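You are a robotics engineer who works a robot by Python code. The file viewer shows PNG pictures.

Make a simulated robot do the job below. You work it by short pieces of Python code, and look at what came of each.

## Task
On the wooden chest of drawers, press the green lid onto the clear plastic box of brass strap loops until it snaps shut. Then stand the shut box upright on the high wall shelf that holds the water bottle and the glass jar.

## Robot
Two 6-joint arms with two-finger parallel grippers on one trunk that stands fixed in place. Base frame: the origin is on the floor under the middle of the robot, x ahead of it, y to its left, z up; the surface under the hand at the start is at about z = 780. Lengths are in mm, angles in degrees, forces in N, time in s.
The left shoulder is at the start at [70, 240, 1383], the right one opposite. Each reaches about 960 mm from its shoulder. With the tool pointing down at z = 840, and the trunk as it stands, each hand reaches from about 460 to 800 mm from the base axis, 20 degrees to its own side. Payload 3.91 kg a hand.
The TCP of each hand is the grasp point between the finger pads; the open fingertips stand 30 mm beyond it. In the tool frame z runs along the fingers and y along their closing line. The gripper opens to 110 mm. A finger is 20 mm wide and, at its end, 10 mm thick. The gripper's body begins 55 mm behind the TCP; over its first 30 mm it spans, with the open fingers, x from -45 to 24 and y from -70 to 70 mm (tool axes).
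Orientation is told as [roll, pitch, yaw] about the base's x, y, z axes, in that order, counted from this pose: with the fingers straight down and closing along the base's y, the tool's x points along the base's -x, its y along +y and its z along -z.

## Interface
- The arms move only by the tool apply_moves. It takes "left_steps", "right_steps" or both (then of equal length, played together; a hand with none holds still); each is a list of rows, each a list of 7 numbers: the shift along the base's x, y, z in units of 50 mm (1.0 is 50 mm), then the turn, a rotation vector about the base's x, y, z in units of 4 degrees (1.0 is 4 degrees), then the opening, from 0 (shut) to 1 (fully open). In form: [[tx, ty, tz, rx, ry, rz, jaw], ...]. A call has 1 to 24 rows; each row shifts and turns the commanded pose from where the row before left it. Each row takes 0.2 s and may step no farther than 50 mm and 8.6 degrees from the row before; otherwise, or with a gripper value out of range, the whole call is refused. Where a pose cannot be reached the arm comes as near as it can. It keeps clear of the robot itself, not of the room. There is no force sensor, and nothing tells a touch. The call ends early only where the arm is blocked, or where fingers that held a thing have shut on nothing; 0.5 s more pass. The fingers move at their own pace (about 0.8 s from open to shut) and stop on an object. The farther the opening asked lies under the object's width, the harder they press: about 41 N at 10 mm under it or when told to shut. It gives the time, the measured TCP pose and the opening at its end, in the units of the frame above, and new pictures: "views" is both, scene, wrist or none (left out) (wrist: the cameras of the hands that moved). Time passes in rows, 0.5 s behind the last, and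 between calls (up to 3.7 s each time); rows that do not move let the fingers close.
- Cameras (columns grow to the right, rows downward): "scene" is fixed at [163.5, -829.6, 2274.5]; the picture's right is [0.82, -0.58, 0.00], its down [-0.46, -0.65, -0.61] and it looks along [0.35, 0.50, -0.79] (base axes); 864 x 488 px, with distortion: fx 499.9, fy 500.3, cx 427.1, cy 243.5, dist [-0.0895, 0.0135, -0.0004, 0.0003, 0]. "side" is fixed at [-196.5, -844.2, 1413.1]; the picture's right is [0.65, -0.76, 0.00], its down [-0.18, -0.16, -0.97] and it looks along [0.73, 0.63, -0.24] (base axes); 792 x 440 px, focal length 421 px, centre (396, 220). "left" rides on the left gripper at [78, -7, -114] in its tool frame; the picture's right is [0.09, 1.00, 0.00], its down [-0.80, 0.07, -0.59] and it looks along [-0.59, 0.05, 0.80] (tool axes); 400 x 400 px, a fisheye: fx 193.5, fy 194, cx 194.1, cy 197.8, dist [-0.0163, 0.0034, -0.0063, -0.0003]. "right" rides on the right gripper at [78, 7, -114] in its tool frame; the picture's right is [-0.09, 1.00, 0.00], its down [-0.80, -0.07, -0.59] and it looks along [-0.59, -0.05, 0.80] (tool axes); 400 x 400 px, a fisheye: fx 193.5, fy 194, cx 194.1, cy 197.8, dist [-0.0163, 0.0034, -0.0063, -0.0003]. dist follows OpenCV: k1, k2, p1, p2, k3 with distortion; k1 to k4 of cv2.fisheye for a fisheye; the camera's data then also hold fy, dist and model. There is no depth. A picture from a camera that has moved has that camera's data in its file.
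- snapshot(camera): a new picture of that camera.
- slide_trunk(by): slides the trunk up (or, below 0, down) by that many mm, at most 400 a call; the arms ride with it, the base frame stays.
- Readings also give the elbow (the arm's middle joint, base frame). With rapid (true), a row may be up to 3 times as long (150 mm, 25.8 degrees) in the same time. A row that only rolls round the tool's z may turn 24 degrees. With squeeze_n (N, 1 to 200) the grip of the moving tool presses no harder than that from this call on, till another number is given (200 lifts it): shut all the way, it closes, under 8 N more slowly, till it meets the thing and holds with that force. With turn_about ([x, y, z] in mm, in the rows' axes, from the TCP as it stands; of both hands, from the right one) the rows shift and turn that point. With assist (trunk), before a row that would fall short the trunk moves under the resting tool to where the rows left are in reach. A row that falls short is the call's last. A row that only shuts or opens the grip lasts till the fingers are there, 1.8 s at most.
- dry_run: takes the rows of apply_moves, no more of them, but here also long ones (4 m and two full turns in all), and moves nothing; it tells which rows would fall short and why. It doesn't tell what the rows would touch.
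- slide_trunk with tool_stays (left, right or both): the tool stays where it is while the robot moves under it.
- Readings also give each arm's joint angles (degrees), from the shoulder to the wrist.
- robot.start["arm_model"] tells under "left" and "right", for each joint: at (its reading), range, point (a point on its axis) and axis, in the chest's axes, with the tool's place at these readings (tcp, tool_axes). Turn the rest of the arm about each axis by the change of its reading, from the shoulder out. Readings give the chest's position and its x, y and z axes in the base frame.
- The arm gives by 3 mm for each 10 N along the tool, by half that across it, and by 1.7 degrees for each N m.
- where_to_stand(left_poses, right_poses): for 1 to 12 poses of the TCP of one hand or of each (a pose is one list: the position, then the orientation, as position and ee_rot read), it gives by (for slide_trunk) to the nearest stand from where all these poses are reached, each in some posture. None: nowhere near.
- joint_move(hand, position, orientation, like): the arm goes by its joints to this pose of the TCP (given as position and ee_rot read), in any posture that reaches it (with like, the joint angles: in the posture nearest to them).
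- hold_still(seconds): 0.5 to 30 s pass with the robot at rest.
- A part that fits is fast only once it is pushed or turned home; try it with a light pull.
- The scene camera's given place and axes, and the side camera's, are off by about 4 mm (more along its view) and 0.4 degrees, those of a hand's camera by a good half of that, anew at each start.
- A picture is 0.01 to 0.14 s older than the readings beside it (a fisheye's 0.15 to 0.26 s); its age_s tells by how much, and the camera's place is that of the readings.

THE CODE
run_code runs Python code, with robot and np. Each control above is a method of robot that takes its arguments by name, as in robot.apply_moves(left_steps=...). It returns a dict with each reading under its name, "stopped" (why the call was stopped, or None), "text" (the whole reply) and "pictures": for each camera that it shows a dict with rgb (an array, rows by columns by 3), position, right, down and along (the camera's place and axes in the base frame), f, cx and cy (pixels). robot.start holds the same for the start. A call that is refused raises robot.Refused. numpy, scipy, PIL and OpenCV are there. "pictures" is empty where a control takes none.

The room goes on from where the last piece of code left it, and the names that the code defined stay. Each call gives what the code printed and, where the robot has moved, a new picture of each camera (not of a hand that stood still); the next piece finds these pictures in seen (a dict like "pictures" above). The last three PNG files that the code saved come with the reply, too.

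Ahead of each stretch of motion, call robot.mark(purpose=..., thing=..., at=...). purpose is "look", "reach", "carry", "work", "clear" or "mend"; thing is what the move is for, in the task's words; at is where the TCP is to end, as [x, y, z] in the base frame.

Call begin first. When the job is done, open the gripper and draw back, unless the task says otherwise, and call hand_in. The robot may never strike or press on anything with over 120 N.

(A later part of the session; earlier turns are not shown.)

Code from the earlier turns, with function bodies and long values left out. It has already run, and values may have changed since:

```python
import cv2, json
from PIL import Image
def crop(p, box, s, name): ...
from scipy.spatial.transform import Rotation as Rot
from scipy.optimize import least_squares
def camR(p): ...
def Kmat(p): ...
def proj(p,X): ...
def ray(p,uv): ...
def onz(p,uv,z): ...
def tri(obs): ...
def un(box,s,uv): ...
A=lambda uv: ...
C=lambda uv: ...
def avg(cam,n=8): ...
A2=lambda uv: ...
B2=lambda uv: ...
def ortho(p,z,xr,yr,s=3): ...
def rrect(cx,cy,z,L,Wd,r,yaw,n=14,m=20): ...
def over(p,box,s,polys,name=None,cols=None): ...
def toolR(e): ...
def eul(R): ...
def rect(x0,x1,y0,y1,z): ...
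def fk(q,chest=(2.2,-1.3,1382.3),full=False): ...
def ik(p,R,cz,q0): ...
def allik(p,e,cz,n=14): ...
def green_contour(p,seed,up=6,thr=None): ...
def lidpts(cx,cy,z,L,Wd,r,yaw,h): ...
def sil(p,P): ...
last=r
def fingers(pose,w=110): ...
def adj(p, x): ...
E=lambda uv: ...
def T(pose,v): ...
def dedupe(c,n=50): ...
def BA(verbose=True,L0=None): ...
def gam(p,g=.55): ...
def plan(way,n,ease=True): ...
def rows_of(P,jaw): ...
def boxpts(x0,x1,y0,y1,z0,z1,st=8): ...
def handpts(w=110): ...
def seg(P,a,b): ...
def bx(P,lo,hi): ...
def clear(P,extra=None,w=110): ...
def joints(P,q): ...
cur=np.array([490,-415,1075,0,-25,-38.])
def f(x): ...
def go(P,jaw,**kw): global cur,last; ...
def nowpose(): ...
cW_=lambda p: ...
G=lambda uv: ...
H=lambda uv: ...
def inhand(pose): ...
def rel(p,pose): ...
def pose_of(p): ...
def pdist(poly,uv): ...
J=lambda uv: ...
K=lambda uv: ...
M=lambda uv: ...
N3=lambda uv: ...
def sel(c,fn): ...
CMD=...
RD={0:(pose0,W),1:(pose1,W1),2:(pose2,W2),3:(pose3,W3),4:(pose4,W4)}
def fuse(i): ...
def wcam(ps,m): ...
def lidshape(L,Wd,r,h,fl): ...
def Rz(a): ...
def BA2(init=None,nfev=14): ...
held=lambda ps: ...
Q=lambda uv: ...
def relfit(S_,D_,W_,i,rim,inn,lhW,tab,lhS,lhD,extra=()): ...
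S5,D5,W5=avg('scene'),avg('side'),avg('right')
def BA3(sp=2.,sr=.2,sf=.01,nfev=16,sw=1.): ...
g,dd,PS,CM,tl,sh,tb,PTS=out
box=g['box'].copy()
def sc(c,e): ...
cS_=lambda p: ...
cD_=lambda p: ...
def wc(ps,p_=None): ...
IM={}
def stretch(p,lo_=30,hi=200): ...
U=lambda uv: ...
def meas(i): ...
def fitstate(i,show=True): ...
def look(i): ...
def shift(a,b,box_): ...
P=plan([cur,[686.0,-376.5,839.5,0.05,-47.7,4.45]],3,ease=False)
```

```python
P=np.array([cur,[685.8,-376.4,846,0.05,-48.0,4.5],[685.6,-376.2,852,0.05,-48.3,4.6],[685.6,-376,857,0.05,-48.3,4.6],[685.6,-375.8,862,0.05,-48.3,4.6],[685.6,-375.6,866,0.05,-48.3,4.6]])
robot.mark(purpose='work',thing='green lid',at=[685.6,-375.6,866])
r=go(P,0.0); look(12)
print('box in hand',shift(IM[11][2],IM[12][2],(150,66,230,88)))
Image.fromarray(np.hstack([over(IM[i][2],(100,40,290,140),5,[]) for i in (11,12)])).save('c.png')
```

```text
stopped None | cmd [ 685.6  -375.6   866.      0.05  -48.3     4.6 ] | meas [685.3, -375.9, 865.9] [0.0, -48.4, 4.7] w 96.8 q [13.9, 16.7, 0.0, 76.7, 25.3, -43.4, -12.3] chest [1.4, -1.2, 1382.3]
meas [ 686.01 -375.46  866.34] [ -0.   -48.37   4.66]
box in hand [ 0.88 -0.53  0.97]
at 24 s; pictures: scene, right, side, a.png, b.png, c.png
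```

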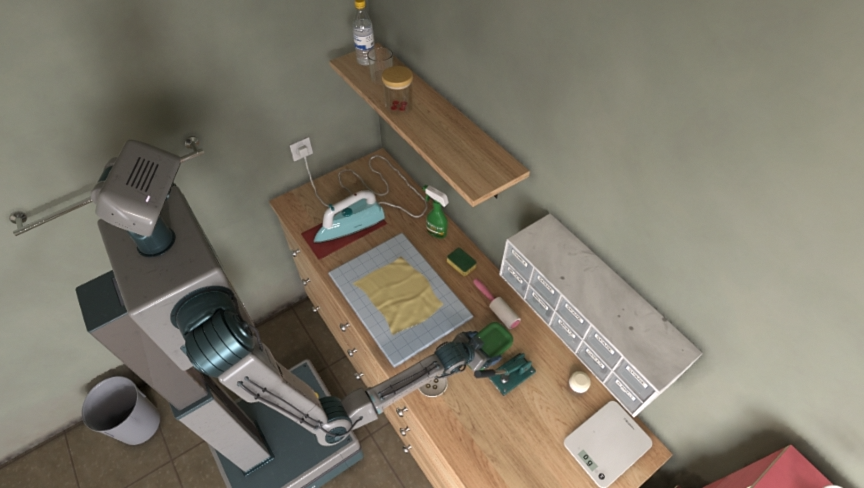

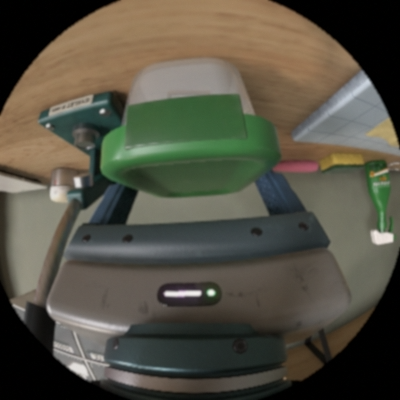

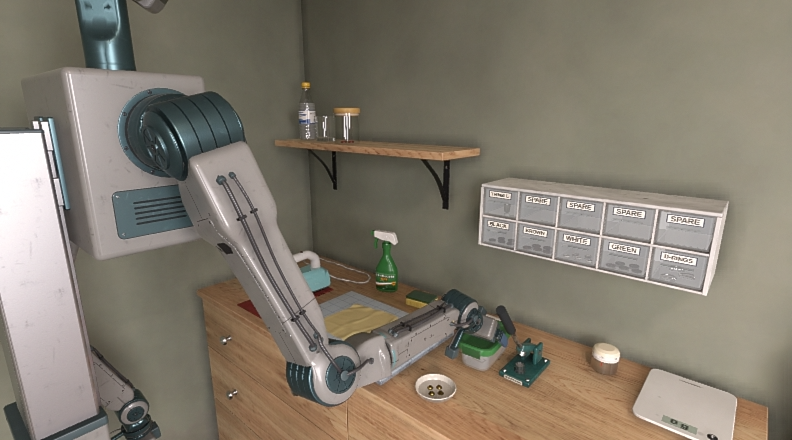

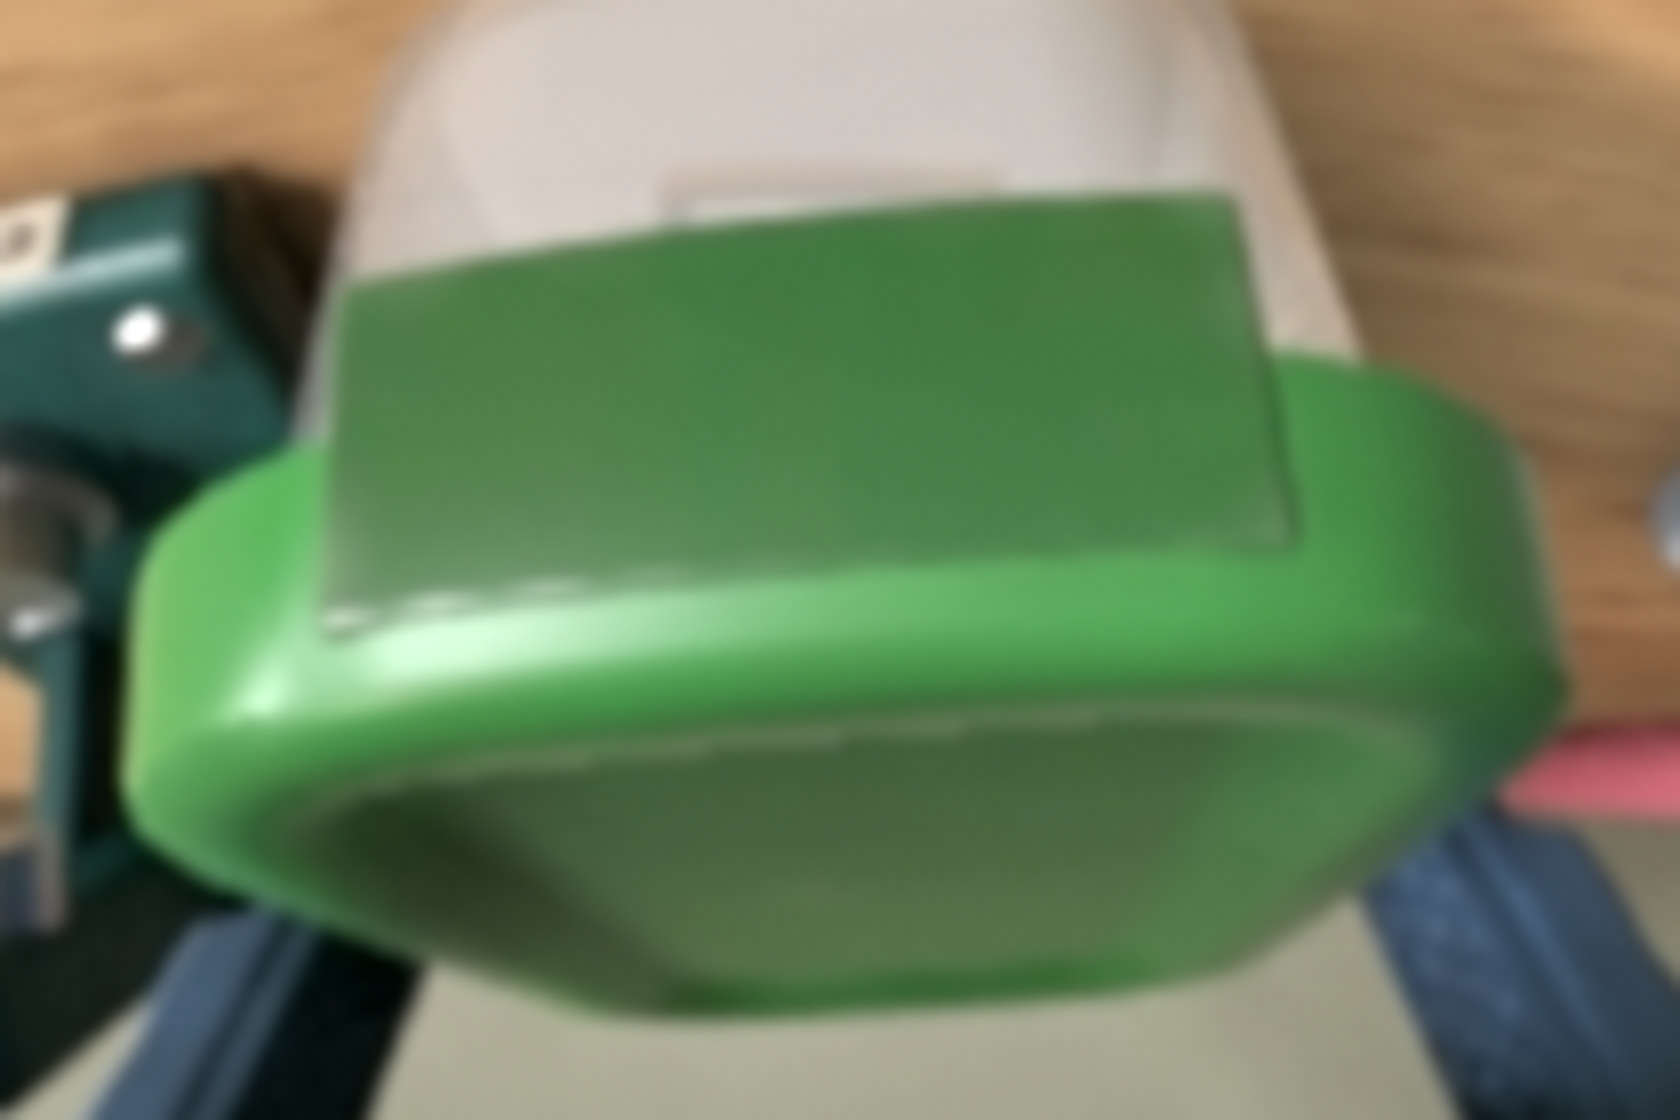

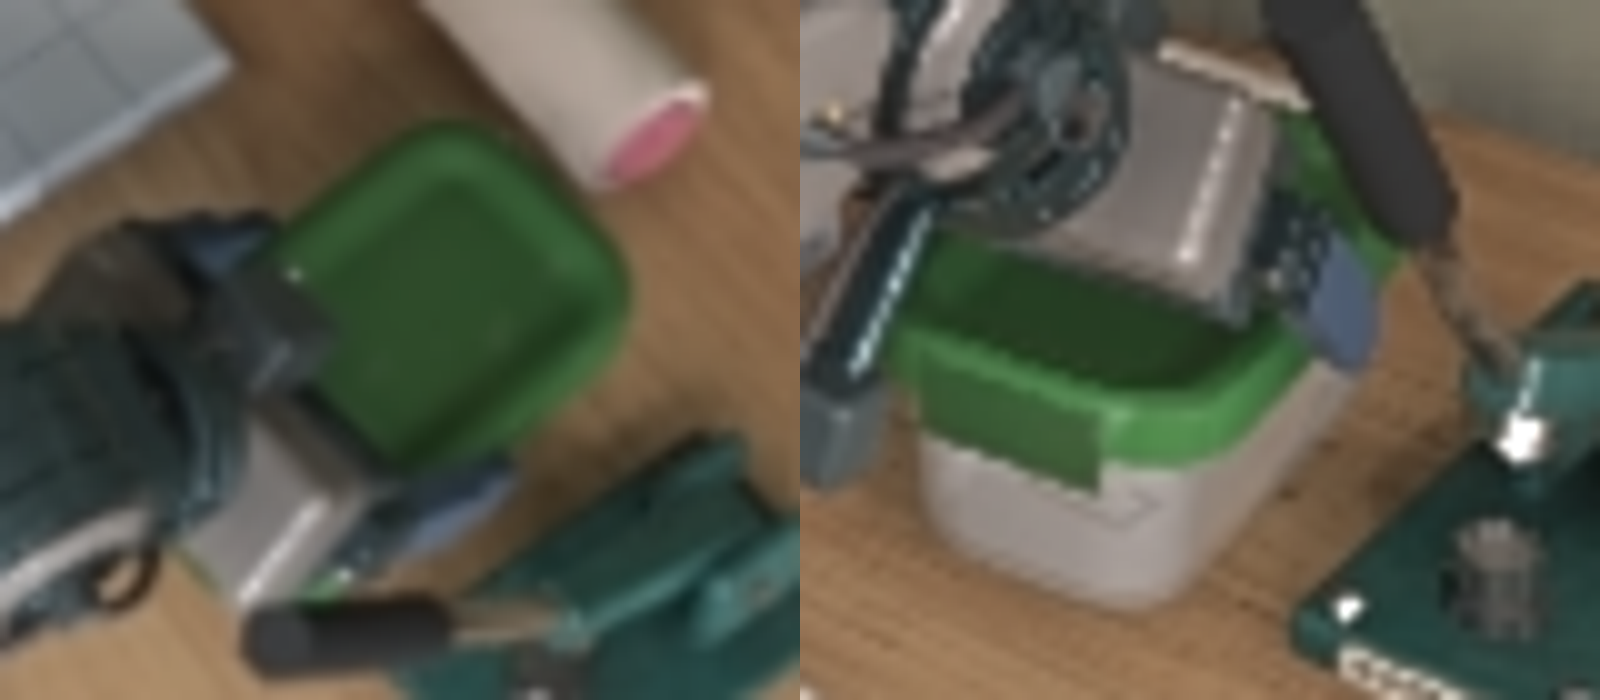

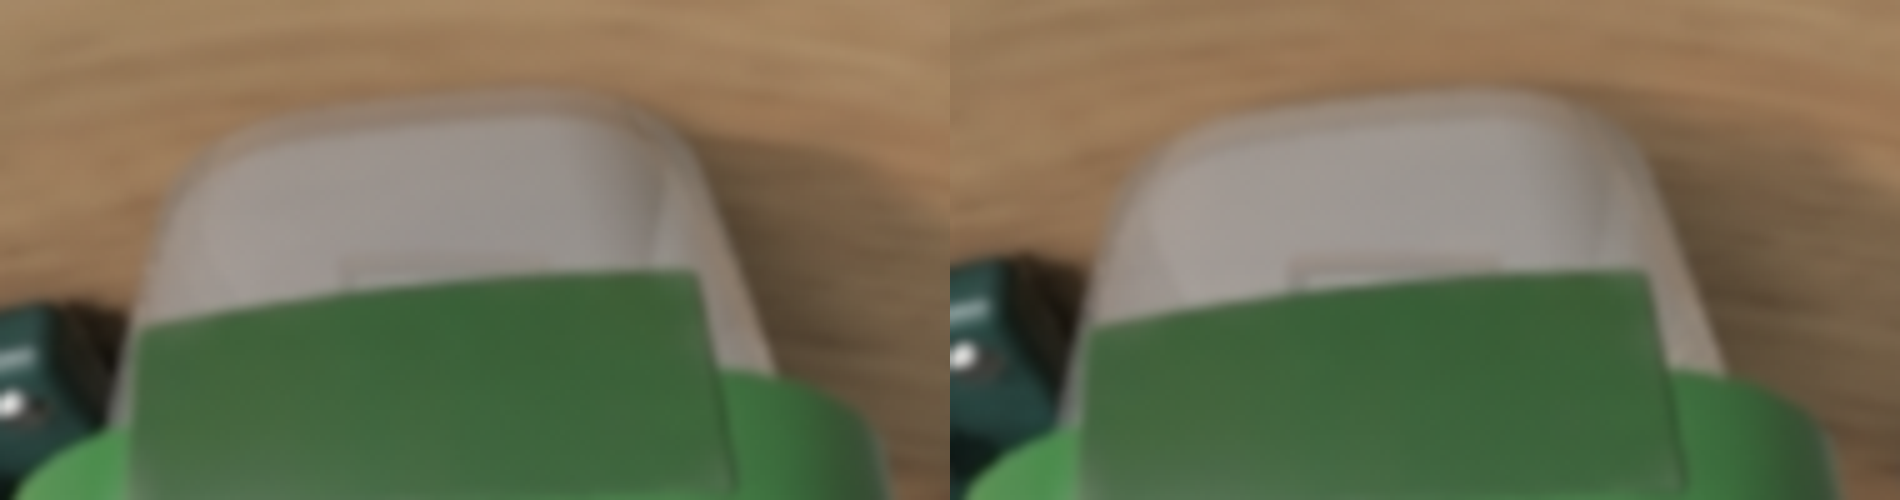

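```python
Rt=toolR([0,-48.3,0]); BT=(boxpts(-87,87,-49,49,-52,17,7)+[17,0,-22])@Rt
way=[cur,[682,-358,925,0,-48.3,4.6],[655,-310,1050,0,-48.3,4],[650,-292,1200,0,-48.3,3],[660,-283,1320,0,-48.3,2],[708,-262,1402,0,-48.3,1.5],[780,-175,1422,0,-48.3,0.5],[828,-95,1416,0,-48.3,0],[837,-78,1402,0,-48.3,0]]
P=plan(way,24); Pf=plan(way,120)
print(clear(Pf[12:],BT,97)); joints(P[::2],np.array(last['right_joint angles']))
rows=rows_of(P,0.0); print(np.linalg.norm(np.array(rows)[:,:3],axis=1).max()*50); print(robot.dry_run(right_steps=rows)['text'])
```

```text
{'grip': 38, 'rod': 55, 'press': 51, 'dish': 73, 'org': 33, 'shelf': 16, 'bracket': 38}
[ 686. -376.  866.    0.  -48.    5.] [ 14.  17.   0.  76.  25. -43. -13.] 0.0
[ 684. -368.  894.    0.  -48.    5.] [ 14.  17.   0.  81.  24. -47. -10.] 0.0
[ 677. -346.  956.    0.  -48.    5.] [ 14.  16.   0.  92.  20. -57.  -5.] 0.0
[ 658. -317. 1025.    0.  -48.    4.] [ 14.  15.   0. 103.  16. -69.  -0.] 0.0
[ 652. -302. 1098.    0.  -48.    4.] [ 19.  14.   0. 111.  15. -81.   2.] 0.0
[ 650. -294. 1174.    0.  -48.    3.] [ 26.  13.   0. 115.  14. -92.   3.] 0.0
[ 652. -288. 1251.    0.  -48.    3.] [  36.   12.    0.  116.   14. -103.    4.] 0.0
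[ 661. -282. 1325.    0.  -48.    2.] [  47.   10.    0.  114.   12. -112.    3.] 0.0
[ 699. -267. 1395.    0.  -48.    2.] [  58.    5.    0.  104.    7. -114.    1.] 0.0
[ 746. -222. 1417.    0.  -48.    1.] [  64.   -2.    0.   94.   -1. -109.   -0.] 0.0
[ 792. -156. 1422.    0.  -48.    0.] [  67.  -10.    0.   82.   -9. -101.    1.] 0.0
[ 826.  -99. 1417.    0.  -48.    0.] [ 70. -15.   0.  71. -14. -94.   5.] 0.0
[ 837.  -78. 1402.    0.  -48.    0.] [ 70. -17.   0.  68. -15. -91.   6.] 0.0
42.19205094292228
every row is in reach
at 24 s; pictures: scene, side
```

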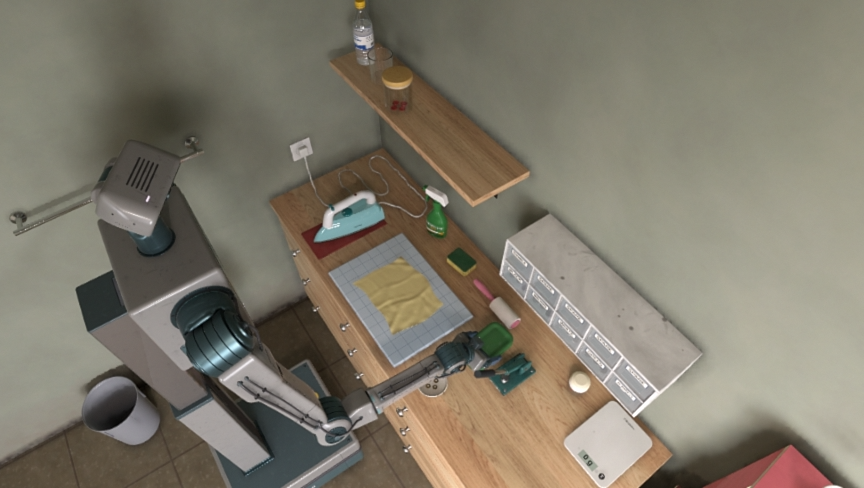

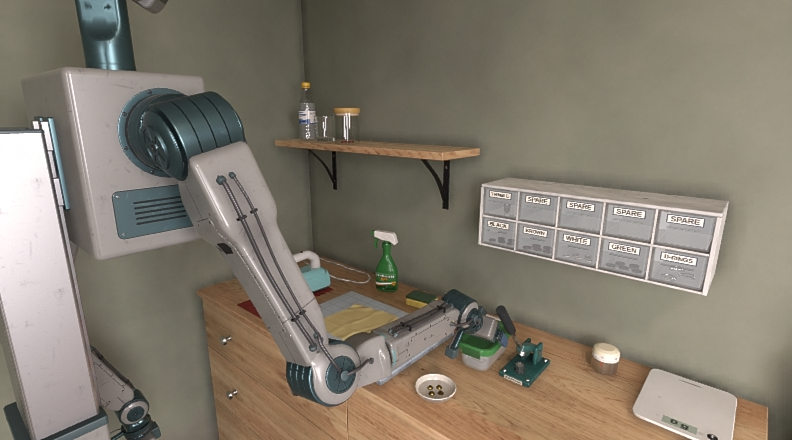

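```python
way=[cur,[682,-358,925,0,-48.3,4.6],[655,-310,1050,0,-48.3,4],[648,-295,1200,0,-48.3,3],[668,-288,1320,0,-48.8,2],[722,-268,1403,0,-48.8,1.5],[782,-180,1425,0,-48.3,0.5],[824,-98,1418,0,-48.3,0],[832,-80,1404,0,-48.3,0]]
P=plan(way,24); Pf=plan(way,120)
print(clear(Pf[12:-8],BT,97)); d=robot.dry_run(right_steps=rows_of(P,0.0)); print(d['text']); assert 'every row' in d['text']
robot.mark(purpose='carry',thing='shut box',at=[837,-78,1383])
r=go(P,0.0)
def look2(i,polys=True):
    S_,D_,W_=avg('scene'),avg('side'),avg('right'); RD[i]=(nowpose(),W_); CMD[i]=list(cur); IM[i]=(S_,D_,W_); ps=meas(i)
    shelf=np.array([[761.5,-181.4,1310],[957,-183.9,1310],[958,618,1310],[763.5,618,1310]]); shelf=np.vstack([np.linspace(a,b,30) for a,b in zip(shelf,np.roll(shelf,-1,0))])
    pl=[shelf] if polys else []
    over(wc(ps,W_),(0,0,400,260),4,pl,'a.png'); over(cS_(S_),(400,80,545,215),8,pl,'b.png'); over(cD_(D_),(360,90,490,180),10,pl,'c.png')
    print('meas',ps[0],eul(ps[1]))
look2(13)
```

```text
{'grip': 38, 'rod': 55, 'press': 51, 'dish': 73, 'org': 26, 'shelf': 30, 'bracket': 57}
every row is in reach
stopped None | cmd [ 832.   -80.  1404.     0.   -48.3    0. ] | meas [831.4, -81.2, 1404.1] [-0.2, -48.2, 0.1] w 96.8 q [69.9, -16.6, 0.0, 70.2, -15.4, -92.5, 5.5] chest [3.3, 1.3, 1382.8]
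meas [ 832.16  -81.1  1404.23] [ -0.16 -48.19   0.13]
at 30 s; pictures: scene, right, side, a.png, b.png, c.png
```

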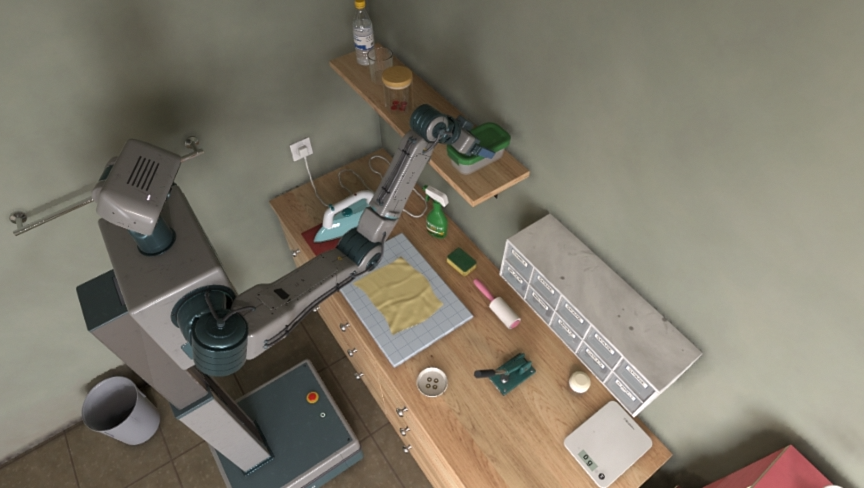

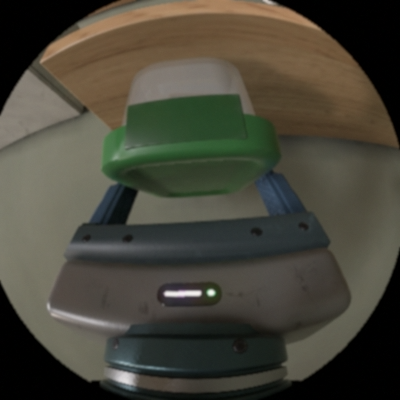

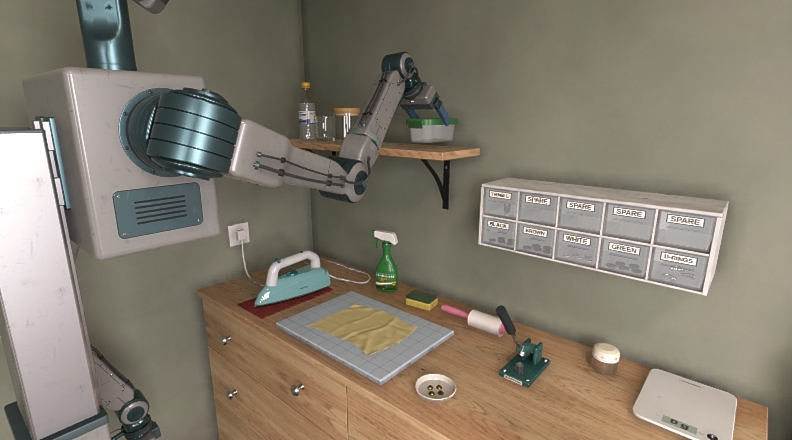

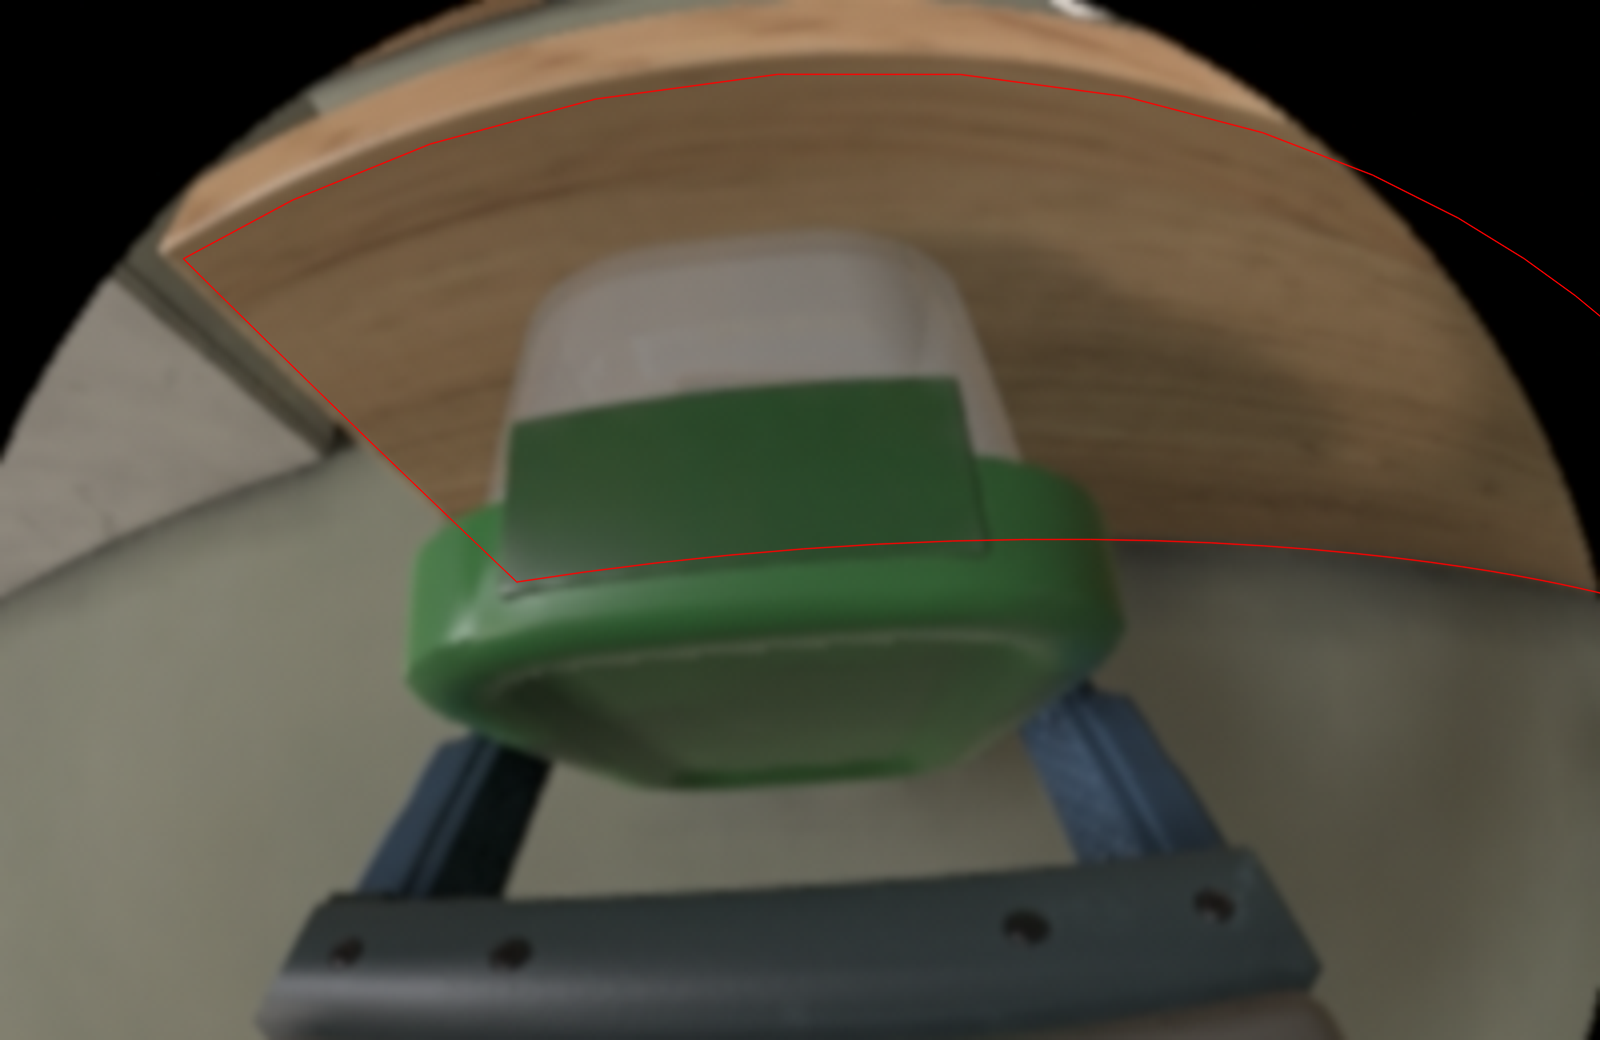

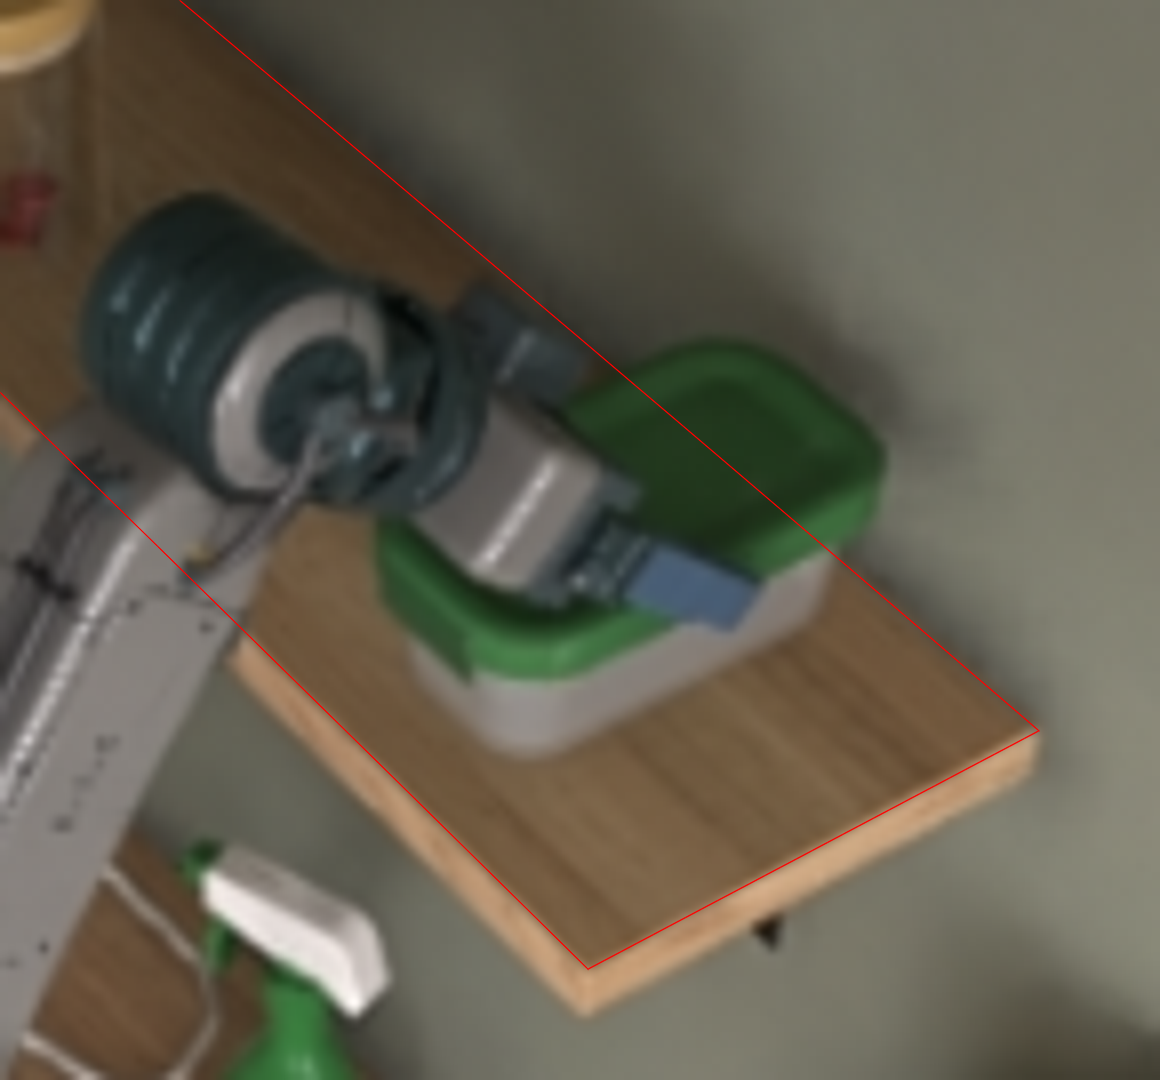

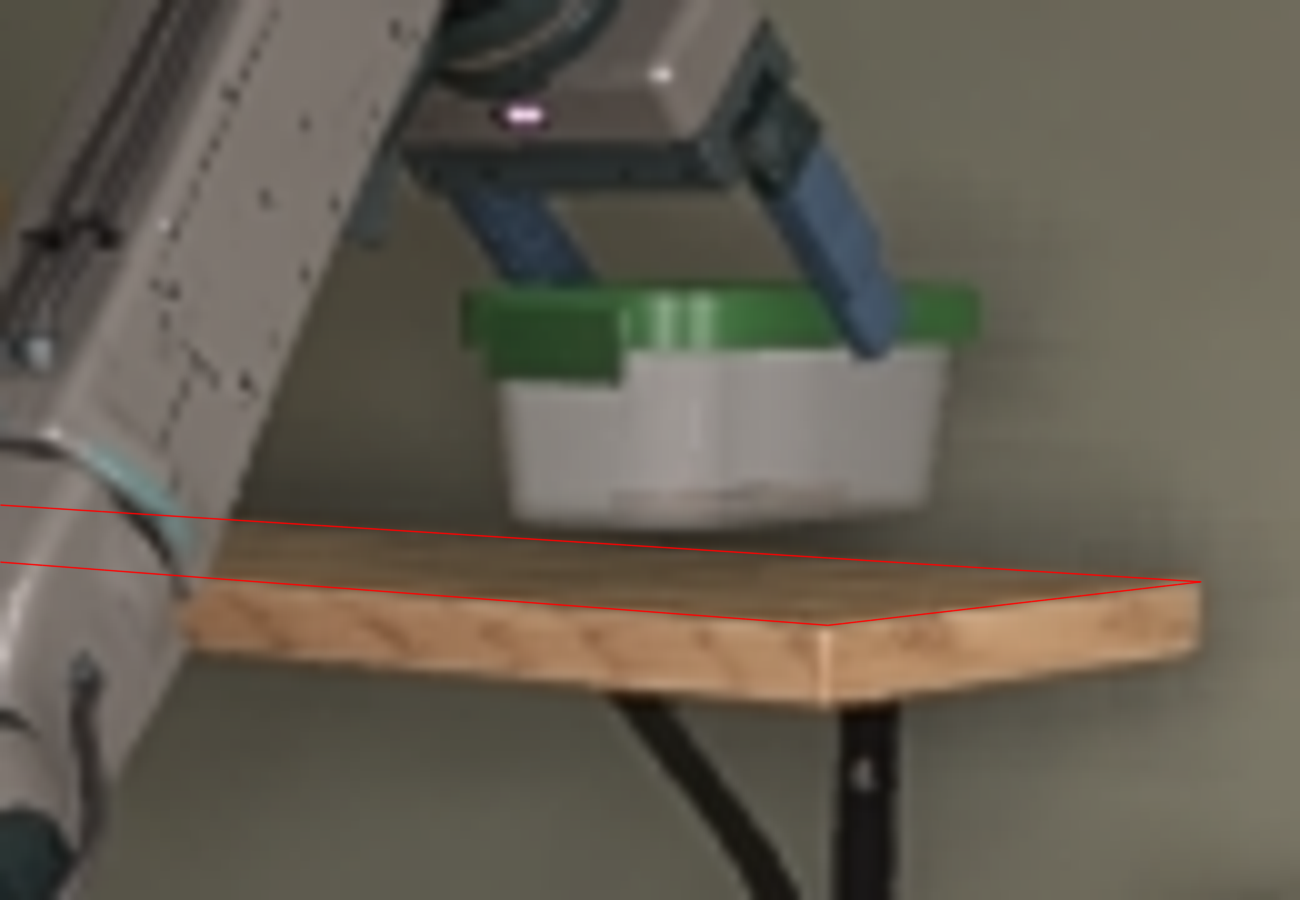

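```python
S_,D_,W_=IM[13]; cs,cd=cS_(S_),cD_(D_)
sp=np.array([un((400,80),8,u) for u in [(600,388),(680,346),(730,338),(780,358),(850,415),(885,452),(880,510),(850,540),(790,574),(650,638),(580,673),(530,681),(490,672),(378,560),(377,530)]])
dp_=np.array([un((360,90),10,u) for u in [(462,300),(462,335),(660,350),(720,349),(800,346),(930,339),(980,325),(981,298),(930,285),(760,284),(650,284)]])
def f(x):
    L=sh@Rot.from_euler('xyz',x[3:],degrees=True).as_matrix().T+x[:3]
    return np.r_[pdist(proj(cs,sil(cs,L)),sp),pdist(proj(cd,sil(cd,L)),dp_)]
o=least_squares(f,[850,-80,1382,0,0,0]); print(o.x,o.fun.std())
print('lid skirt above table when shut', box[2]-9.3-PTS['knot'][2], 'gap to shelf', o.x[2]-(box[2]-9.3-PTS['knot'][2])-1310)
c=wc(meas(13)); print(onz(c,[un((0,0),4,u) for u in [(162,252),(500,103),(850,52),(1200,97),(1200,548),(1500,575)]],1310))
```

```text
[ 853.45  -79.82 1380.58   -1.03    0.54    0.28] 0.29918932032640205
lid skirt above table when shut 51.9374866055565 gap to shelf 18.6384943776643
[[ 756.99 -183.92 1310.  ]
 [ 757.78 -112.84 1310.  ]
 [ 757.85  -60.32 1310.  ]
 [ 758.05   -2.87 1310.  ]
 [ 963.85   90.65 1310.  ]
 [ 961.27  301.05 1310.  ]]
at 30 s; pictures: none, as the robot has not moved
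```

```python
P=np.array([cur,[833.8,-79.3,1398,0.1,-48.4,0],[835.2,-79,1391.5,0.2,-48.5,0],[835.5,-79,1386.5,0.25,-48.55,0],[835.5,-79,1384,0.25,-48.55,0],[835.5,-79,1382.5,0.25,-48.55,0]])
robot.mark(purpose='carry',thing='shut box',at=[835.5,-79,1382.5])
r=go(P,0.0); look2(14,False)
def tshift(a,b,bx_,m=14):
    x0,y0,x1,y1=bx_; up=lambda im:cv2.resize(np.array(im).astype(np.float32),None,fx=8,fy=8,interpolation=cv2.INTER_CUBIC)
    R_=cv2.matchTemplate(up(b['rgb'][y0-m:y1+m,x0-m:x1+m]),up(a['rgb'][y0:y1,x0:x1]),cv2.TM_CCOEFF_NORMED); l=cv2.minMaxLoc(R_)[3]; return np.array(l)/8-m
s_=tshift(IM[13][1],IM[14][1],(404,114,460,134)); print(s_, 'expected if free',proj(cd,o.x[:3]+[3.5,1,-21.5])-proj(cd,o.x[:3]))
```

```text
stopped None | cmd [ 835.5   -79.   1382.5     0.25  -48.55    0.  ] | meas [834.9, -79.8, 1382.6] [0.3, -48.5, -0.2] w 96.8 q [67.7, -16.8, 0.0, 70.8, -15.6, -90.7, 5.6] chest [3.2, 1.5, 1382.8]
meas [ 835.06  -79.81 1383.04] [  0.29 -48.46  -0.21]
[0.12 7.25] expected if free [[0.24 7.27]]
at 31 s; pictures: scene, right, side, a.png, b.png, c.png
```

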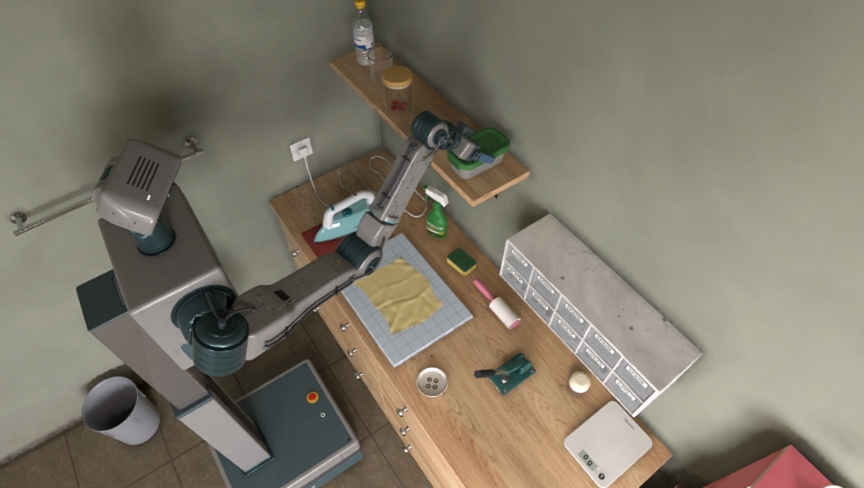

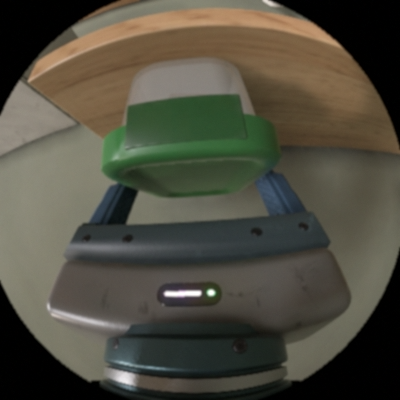

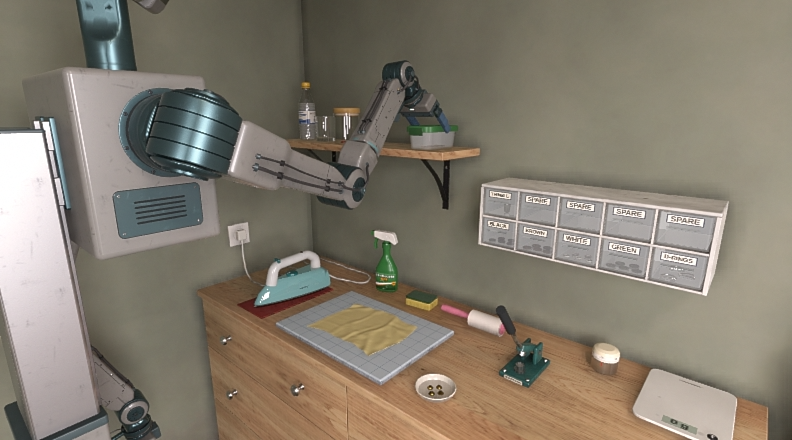

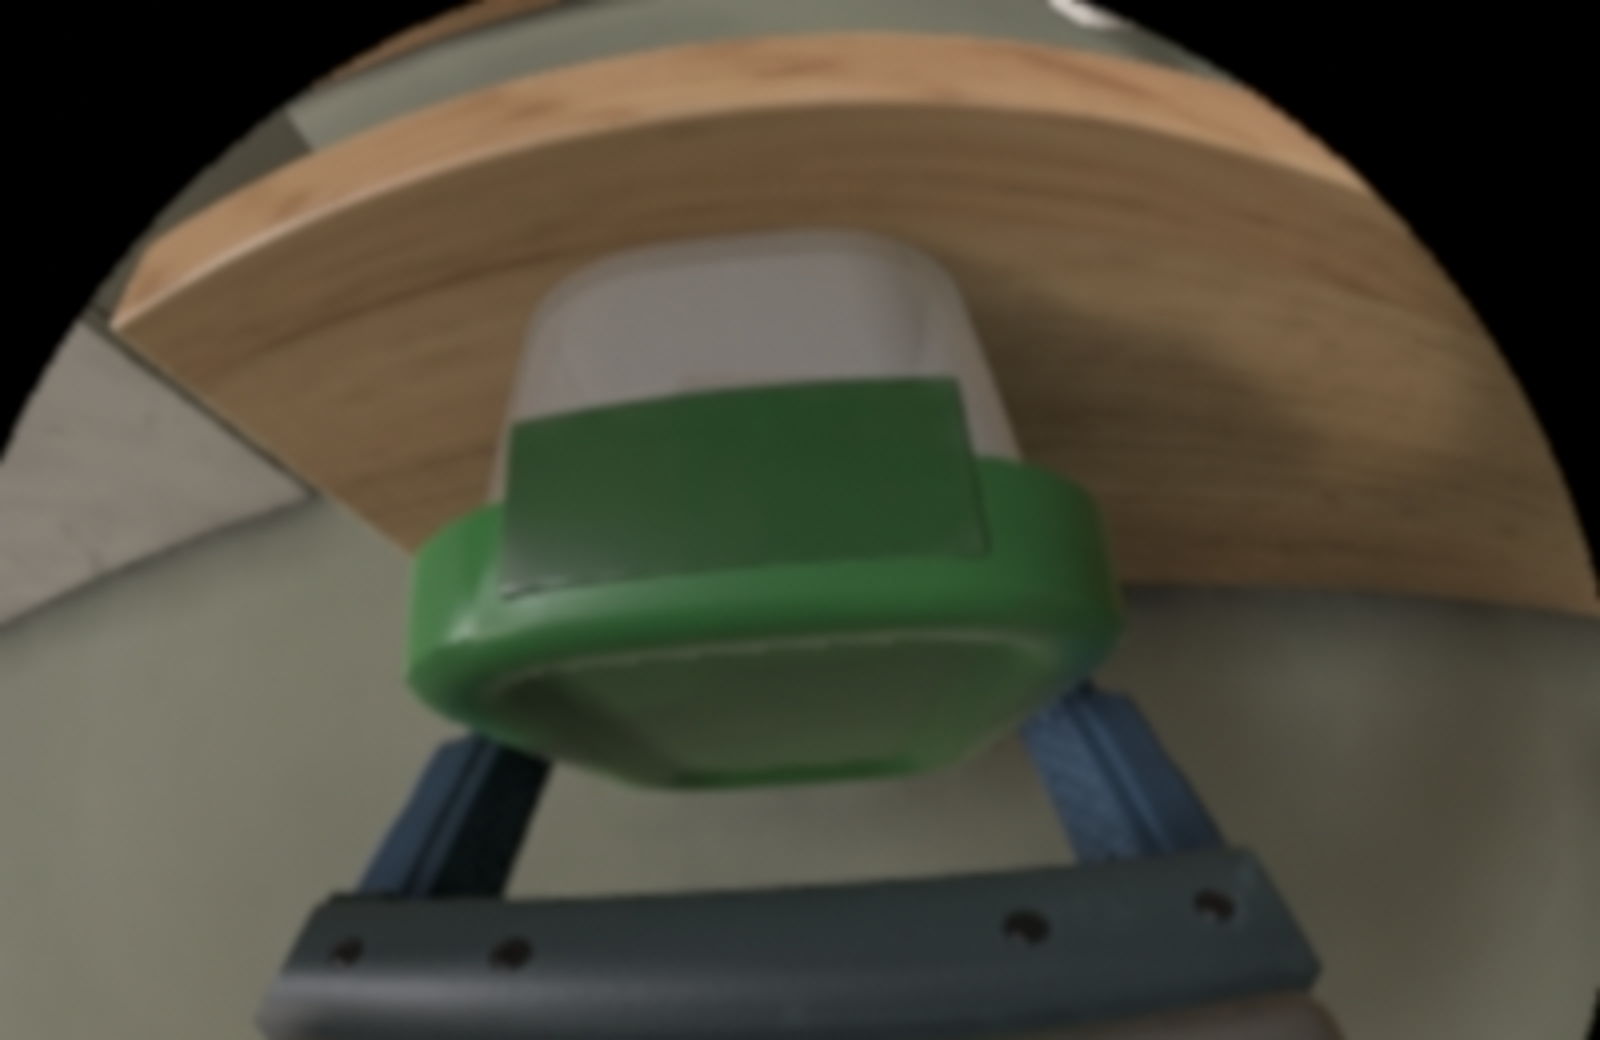

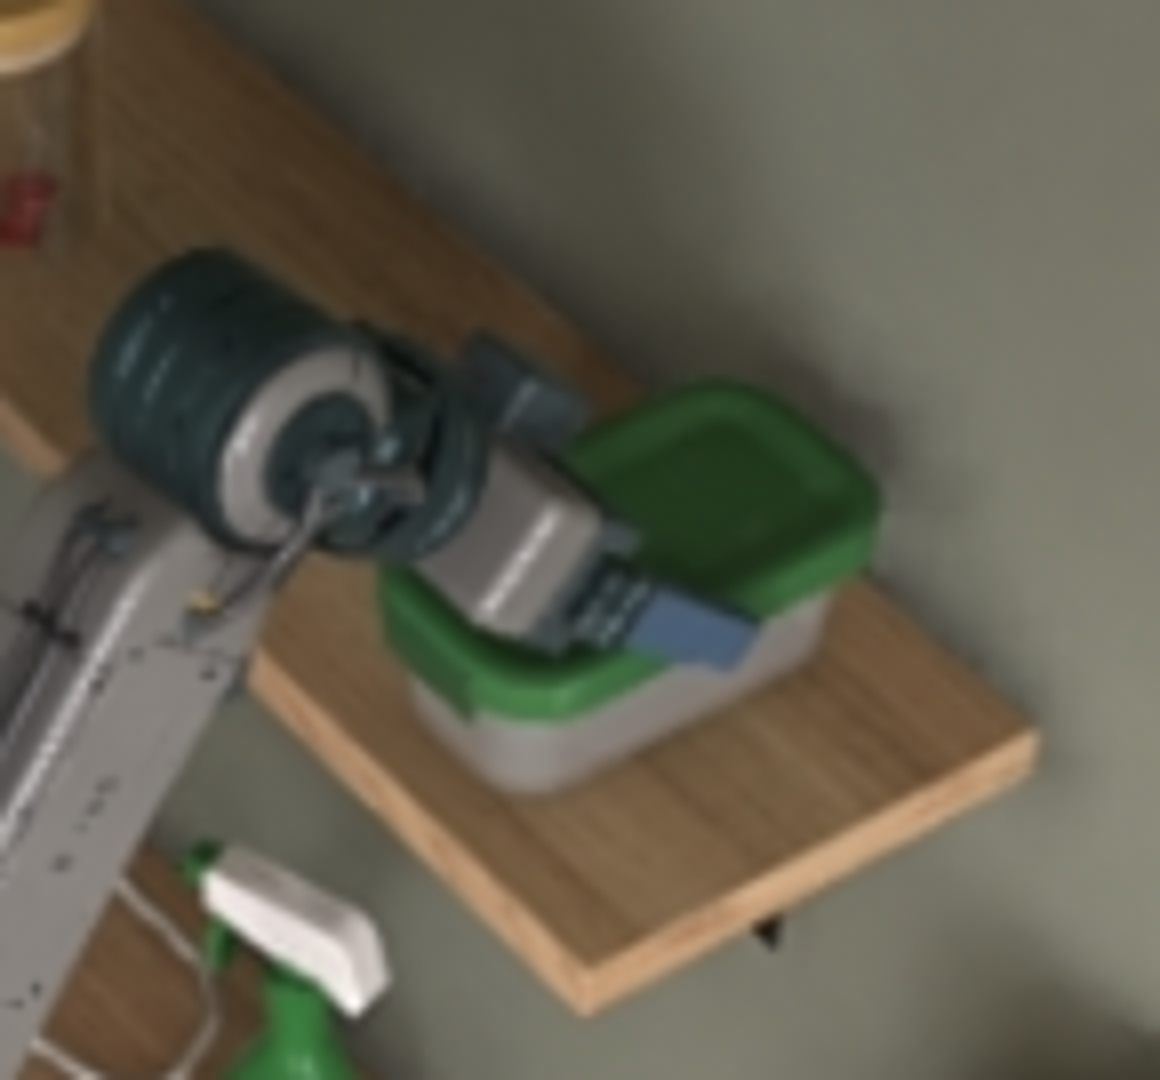

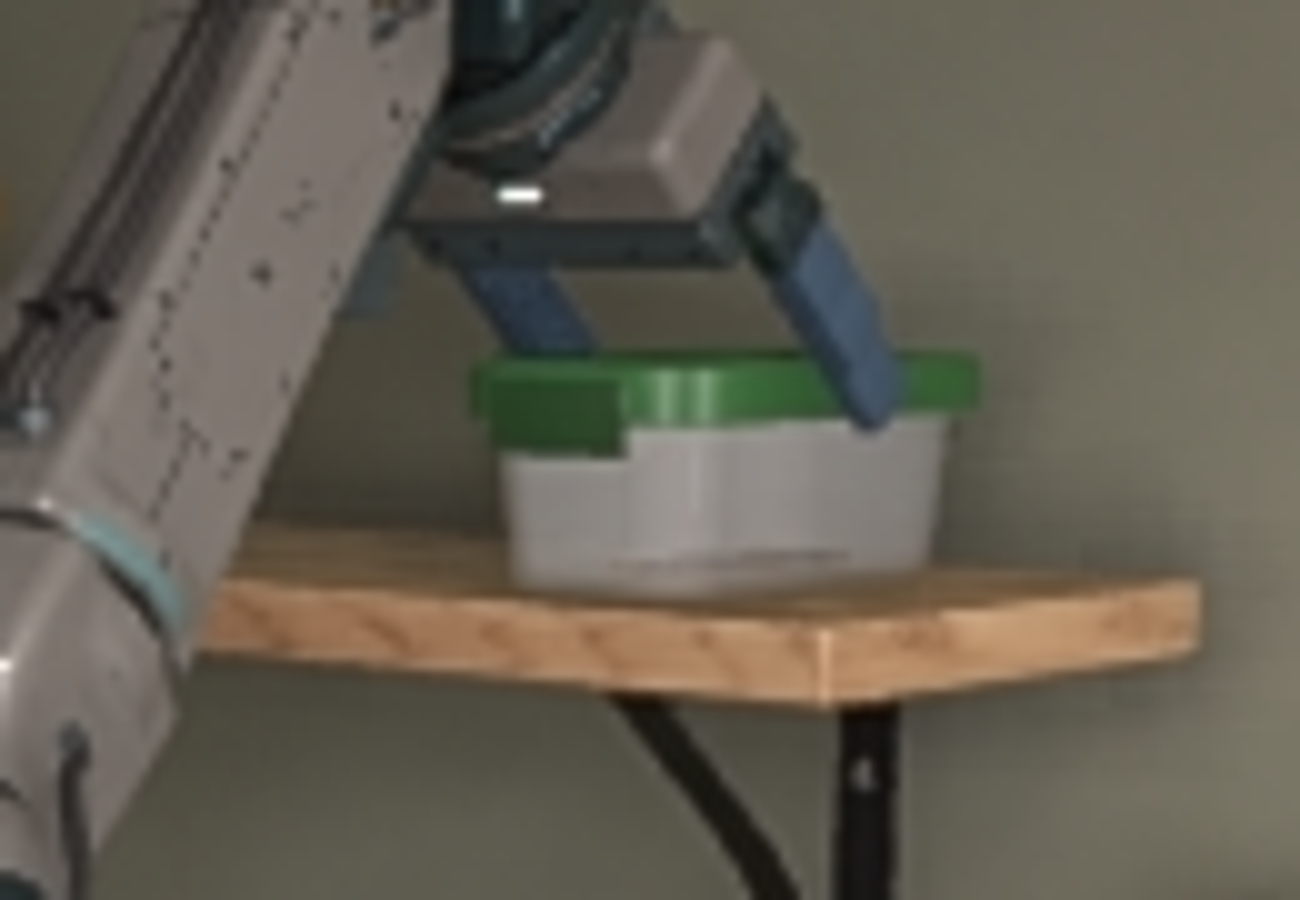

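```python
P=np.array([cur,cur+[0,0,-2,0,0,0]])
robot.mark(purpose='carry',thing='shut box',at=[835.5,-79,1380.5])
r=go(P,0.0); Dh=avg('side',3); print('sank px',tshift(IM[14][1],Dh,(404,121,460,141)))
Pb_=plan([cur,[797,-80,1416,0.1,-49,0],[745,-100,1438,0,-53,0],[690,-135,1440,0,-60,0]],9)
P=np.vstack([cur,Pb_]); print(clear(P,None,110)); d=robot.dry_run(right_steps=rows_of(P,1.0)); print(d['text']); assert 'every row' in d['text']
robot.mark(purpose='clear',thing='shut box',at=[690,-135,1440])
r=go(P,1.0); look2(15,False)
print('moved on release px',tshift(Dh,IM[15][1],(404,123,440,147)))
```

```text
stopped None | cmd [ 835.5   -79.   1380.5     0.25  -48.55    0.  ] | meas [834.9, -79.7, 1382.5] [0.2, -48.4, -0.1] w 96.8 q [67.8, -16.8, 0.0, 70.6, -15.7, -90.6, 5.6] chest [2.8, 1.5, 1382.9]
sank px [0. 0.]
{'grip': 496, 'rod': 561, 'press': 576, 'dish': 620, 'org': 181, 'shelf': 41, 'bracket': 65}
every row is in reach
stopped None | cmd [ 690. -135. 1440.    0.  -60.    0.] | meas [688.3, -136.4, 1440.9] [0.1, -59.7, 0.0] w 110.1 q [58.4, -18.6, 0.0, 107.5, -19.2, -105.2, -5.6] chest [3.1, 0.4, 1382.3]
meas [ 689.15 -136.41 1440.9 ] [  0.02 -59.7    0.06]
moved on release px [0.12 0.  ]
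at 35 s; pictures: scene, right, side, a.png, b.png, c.png
```

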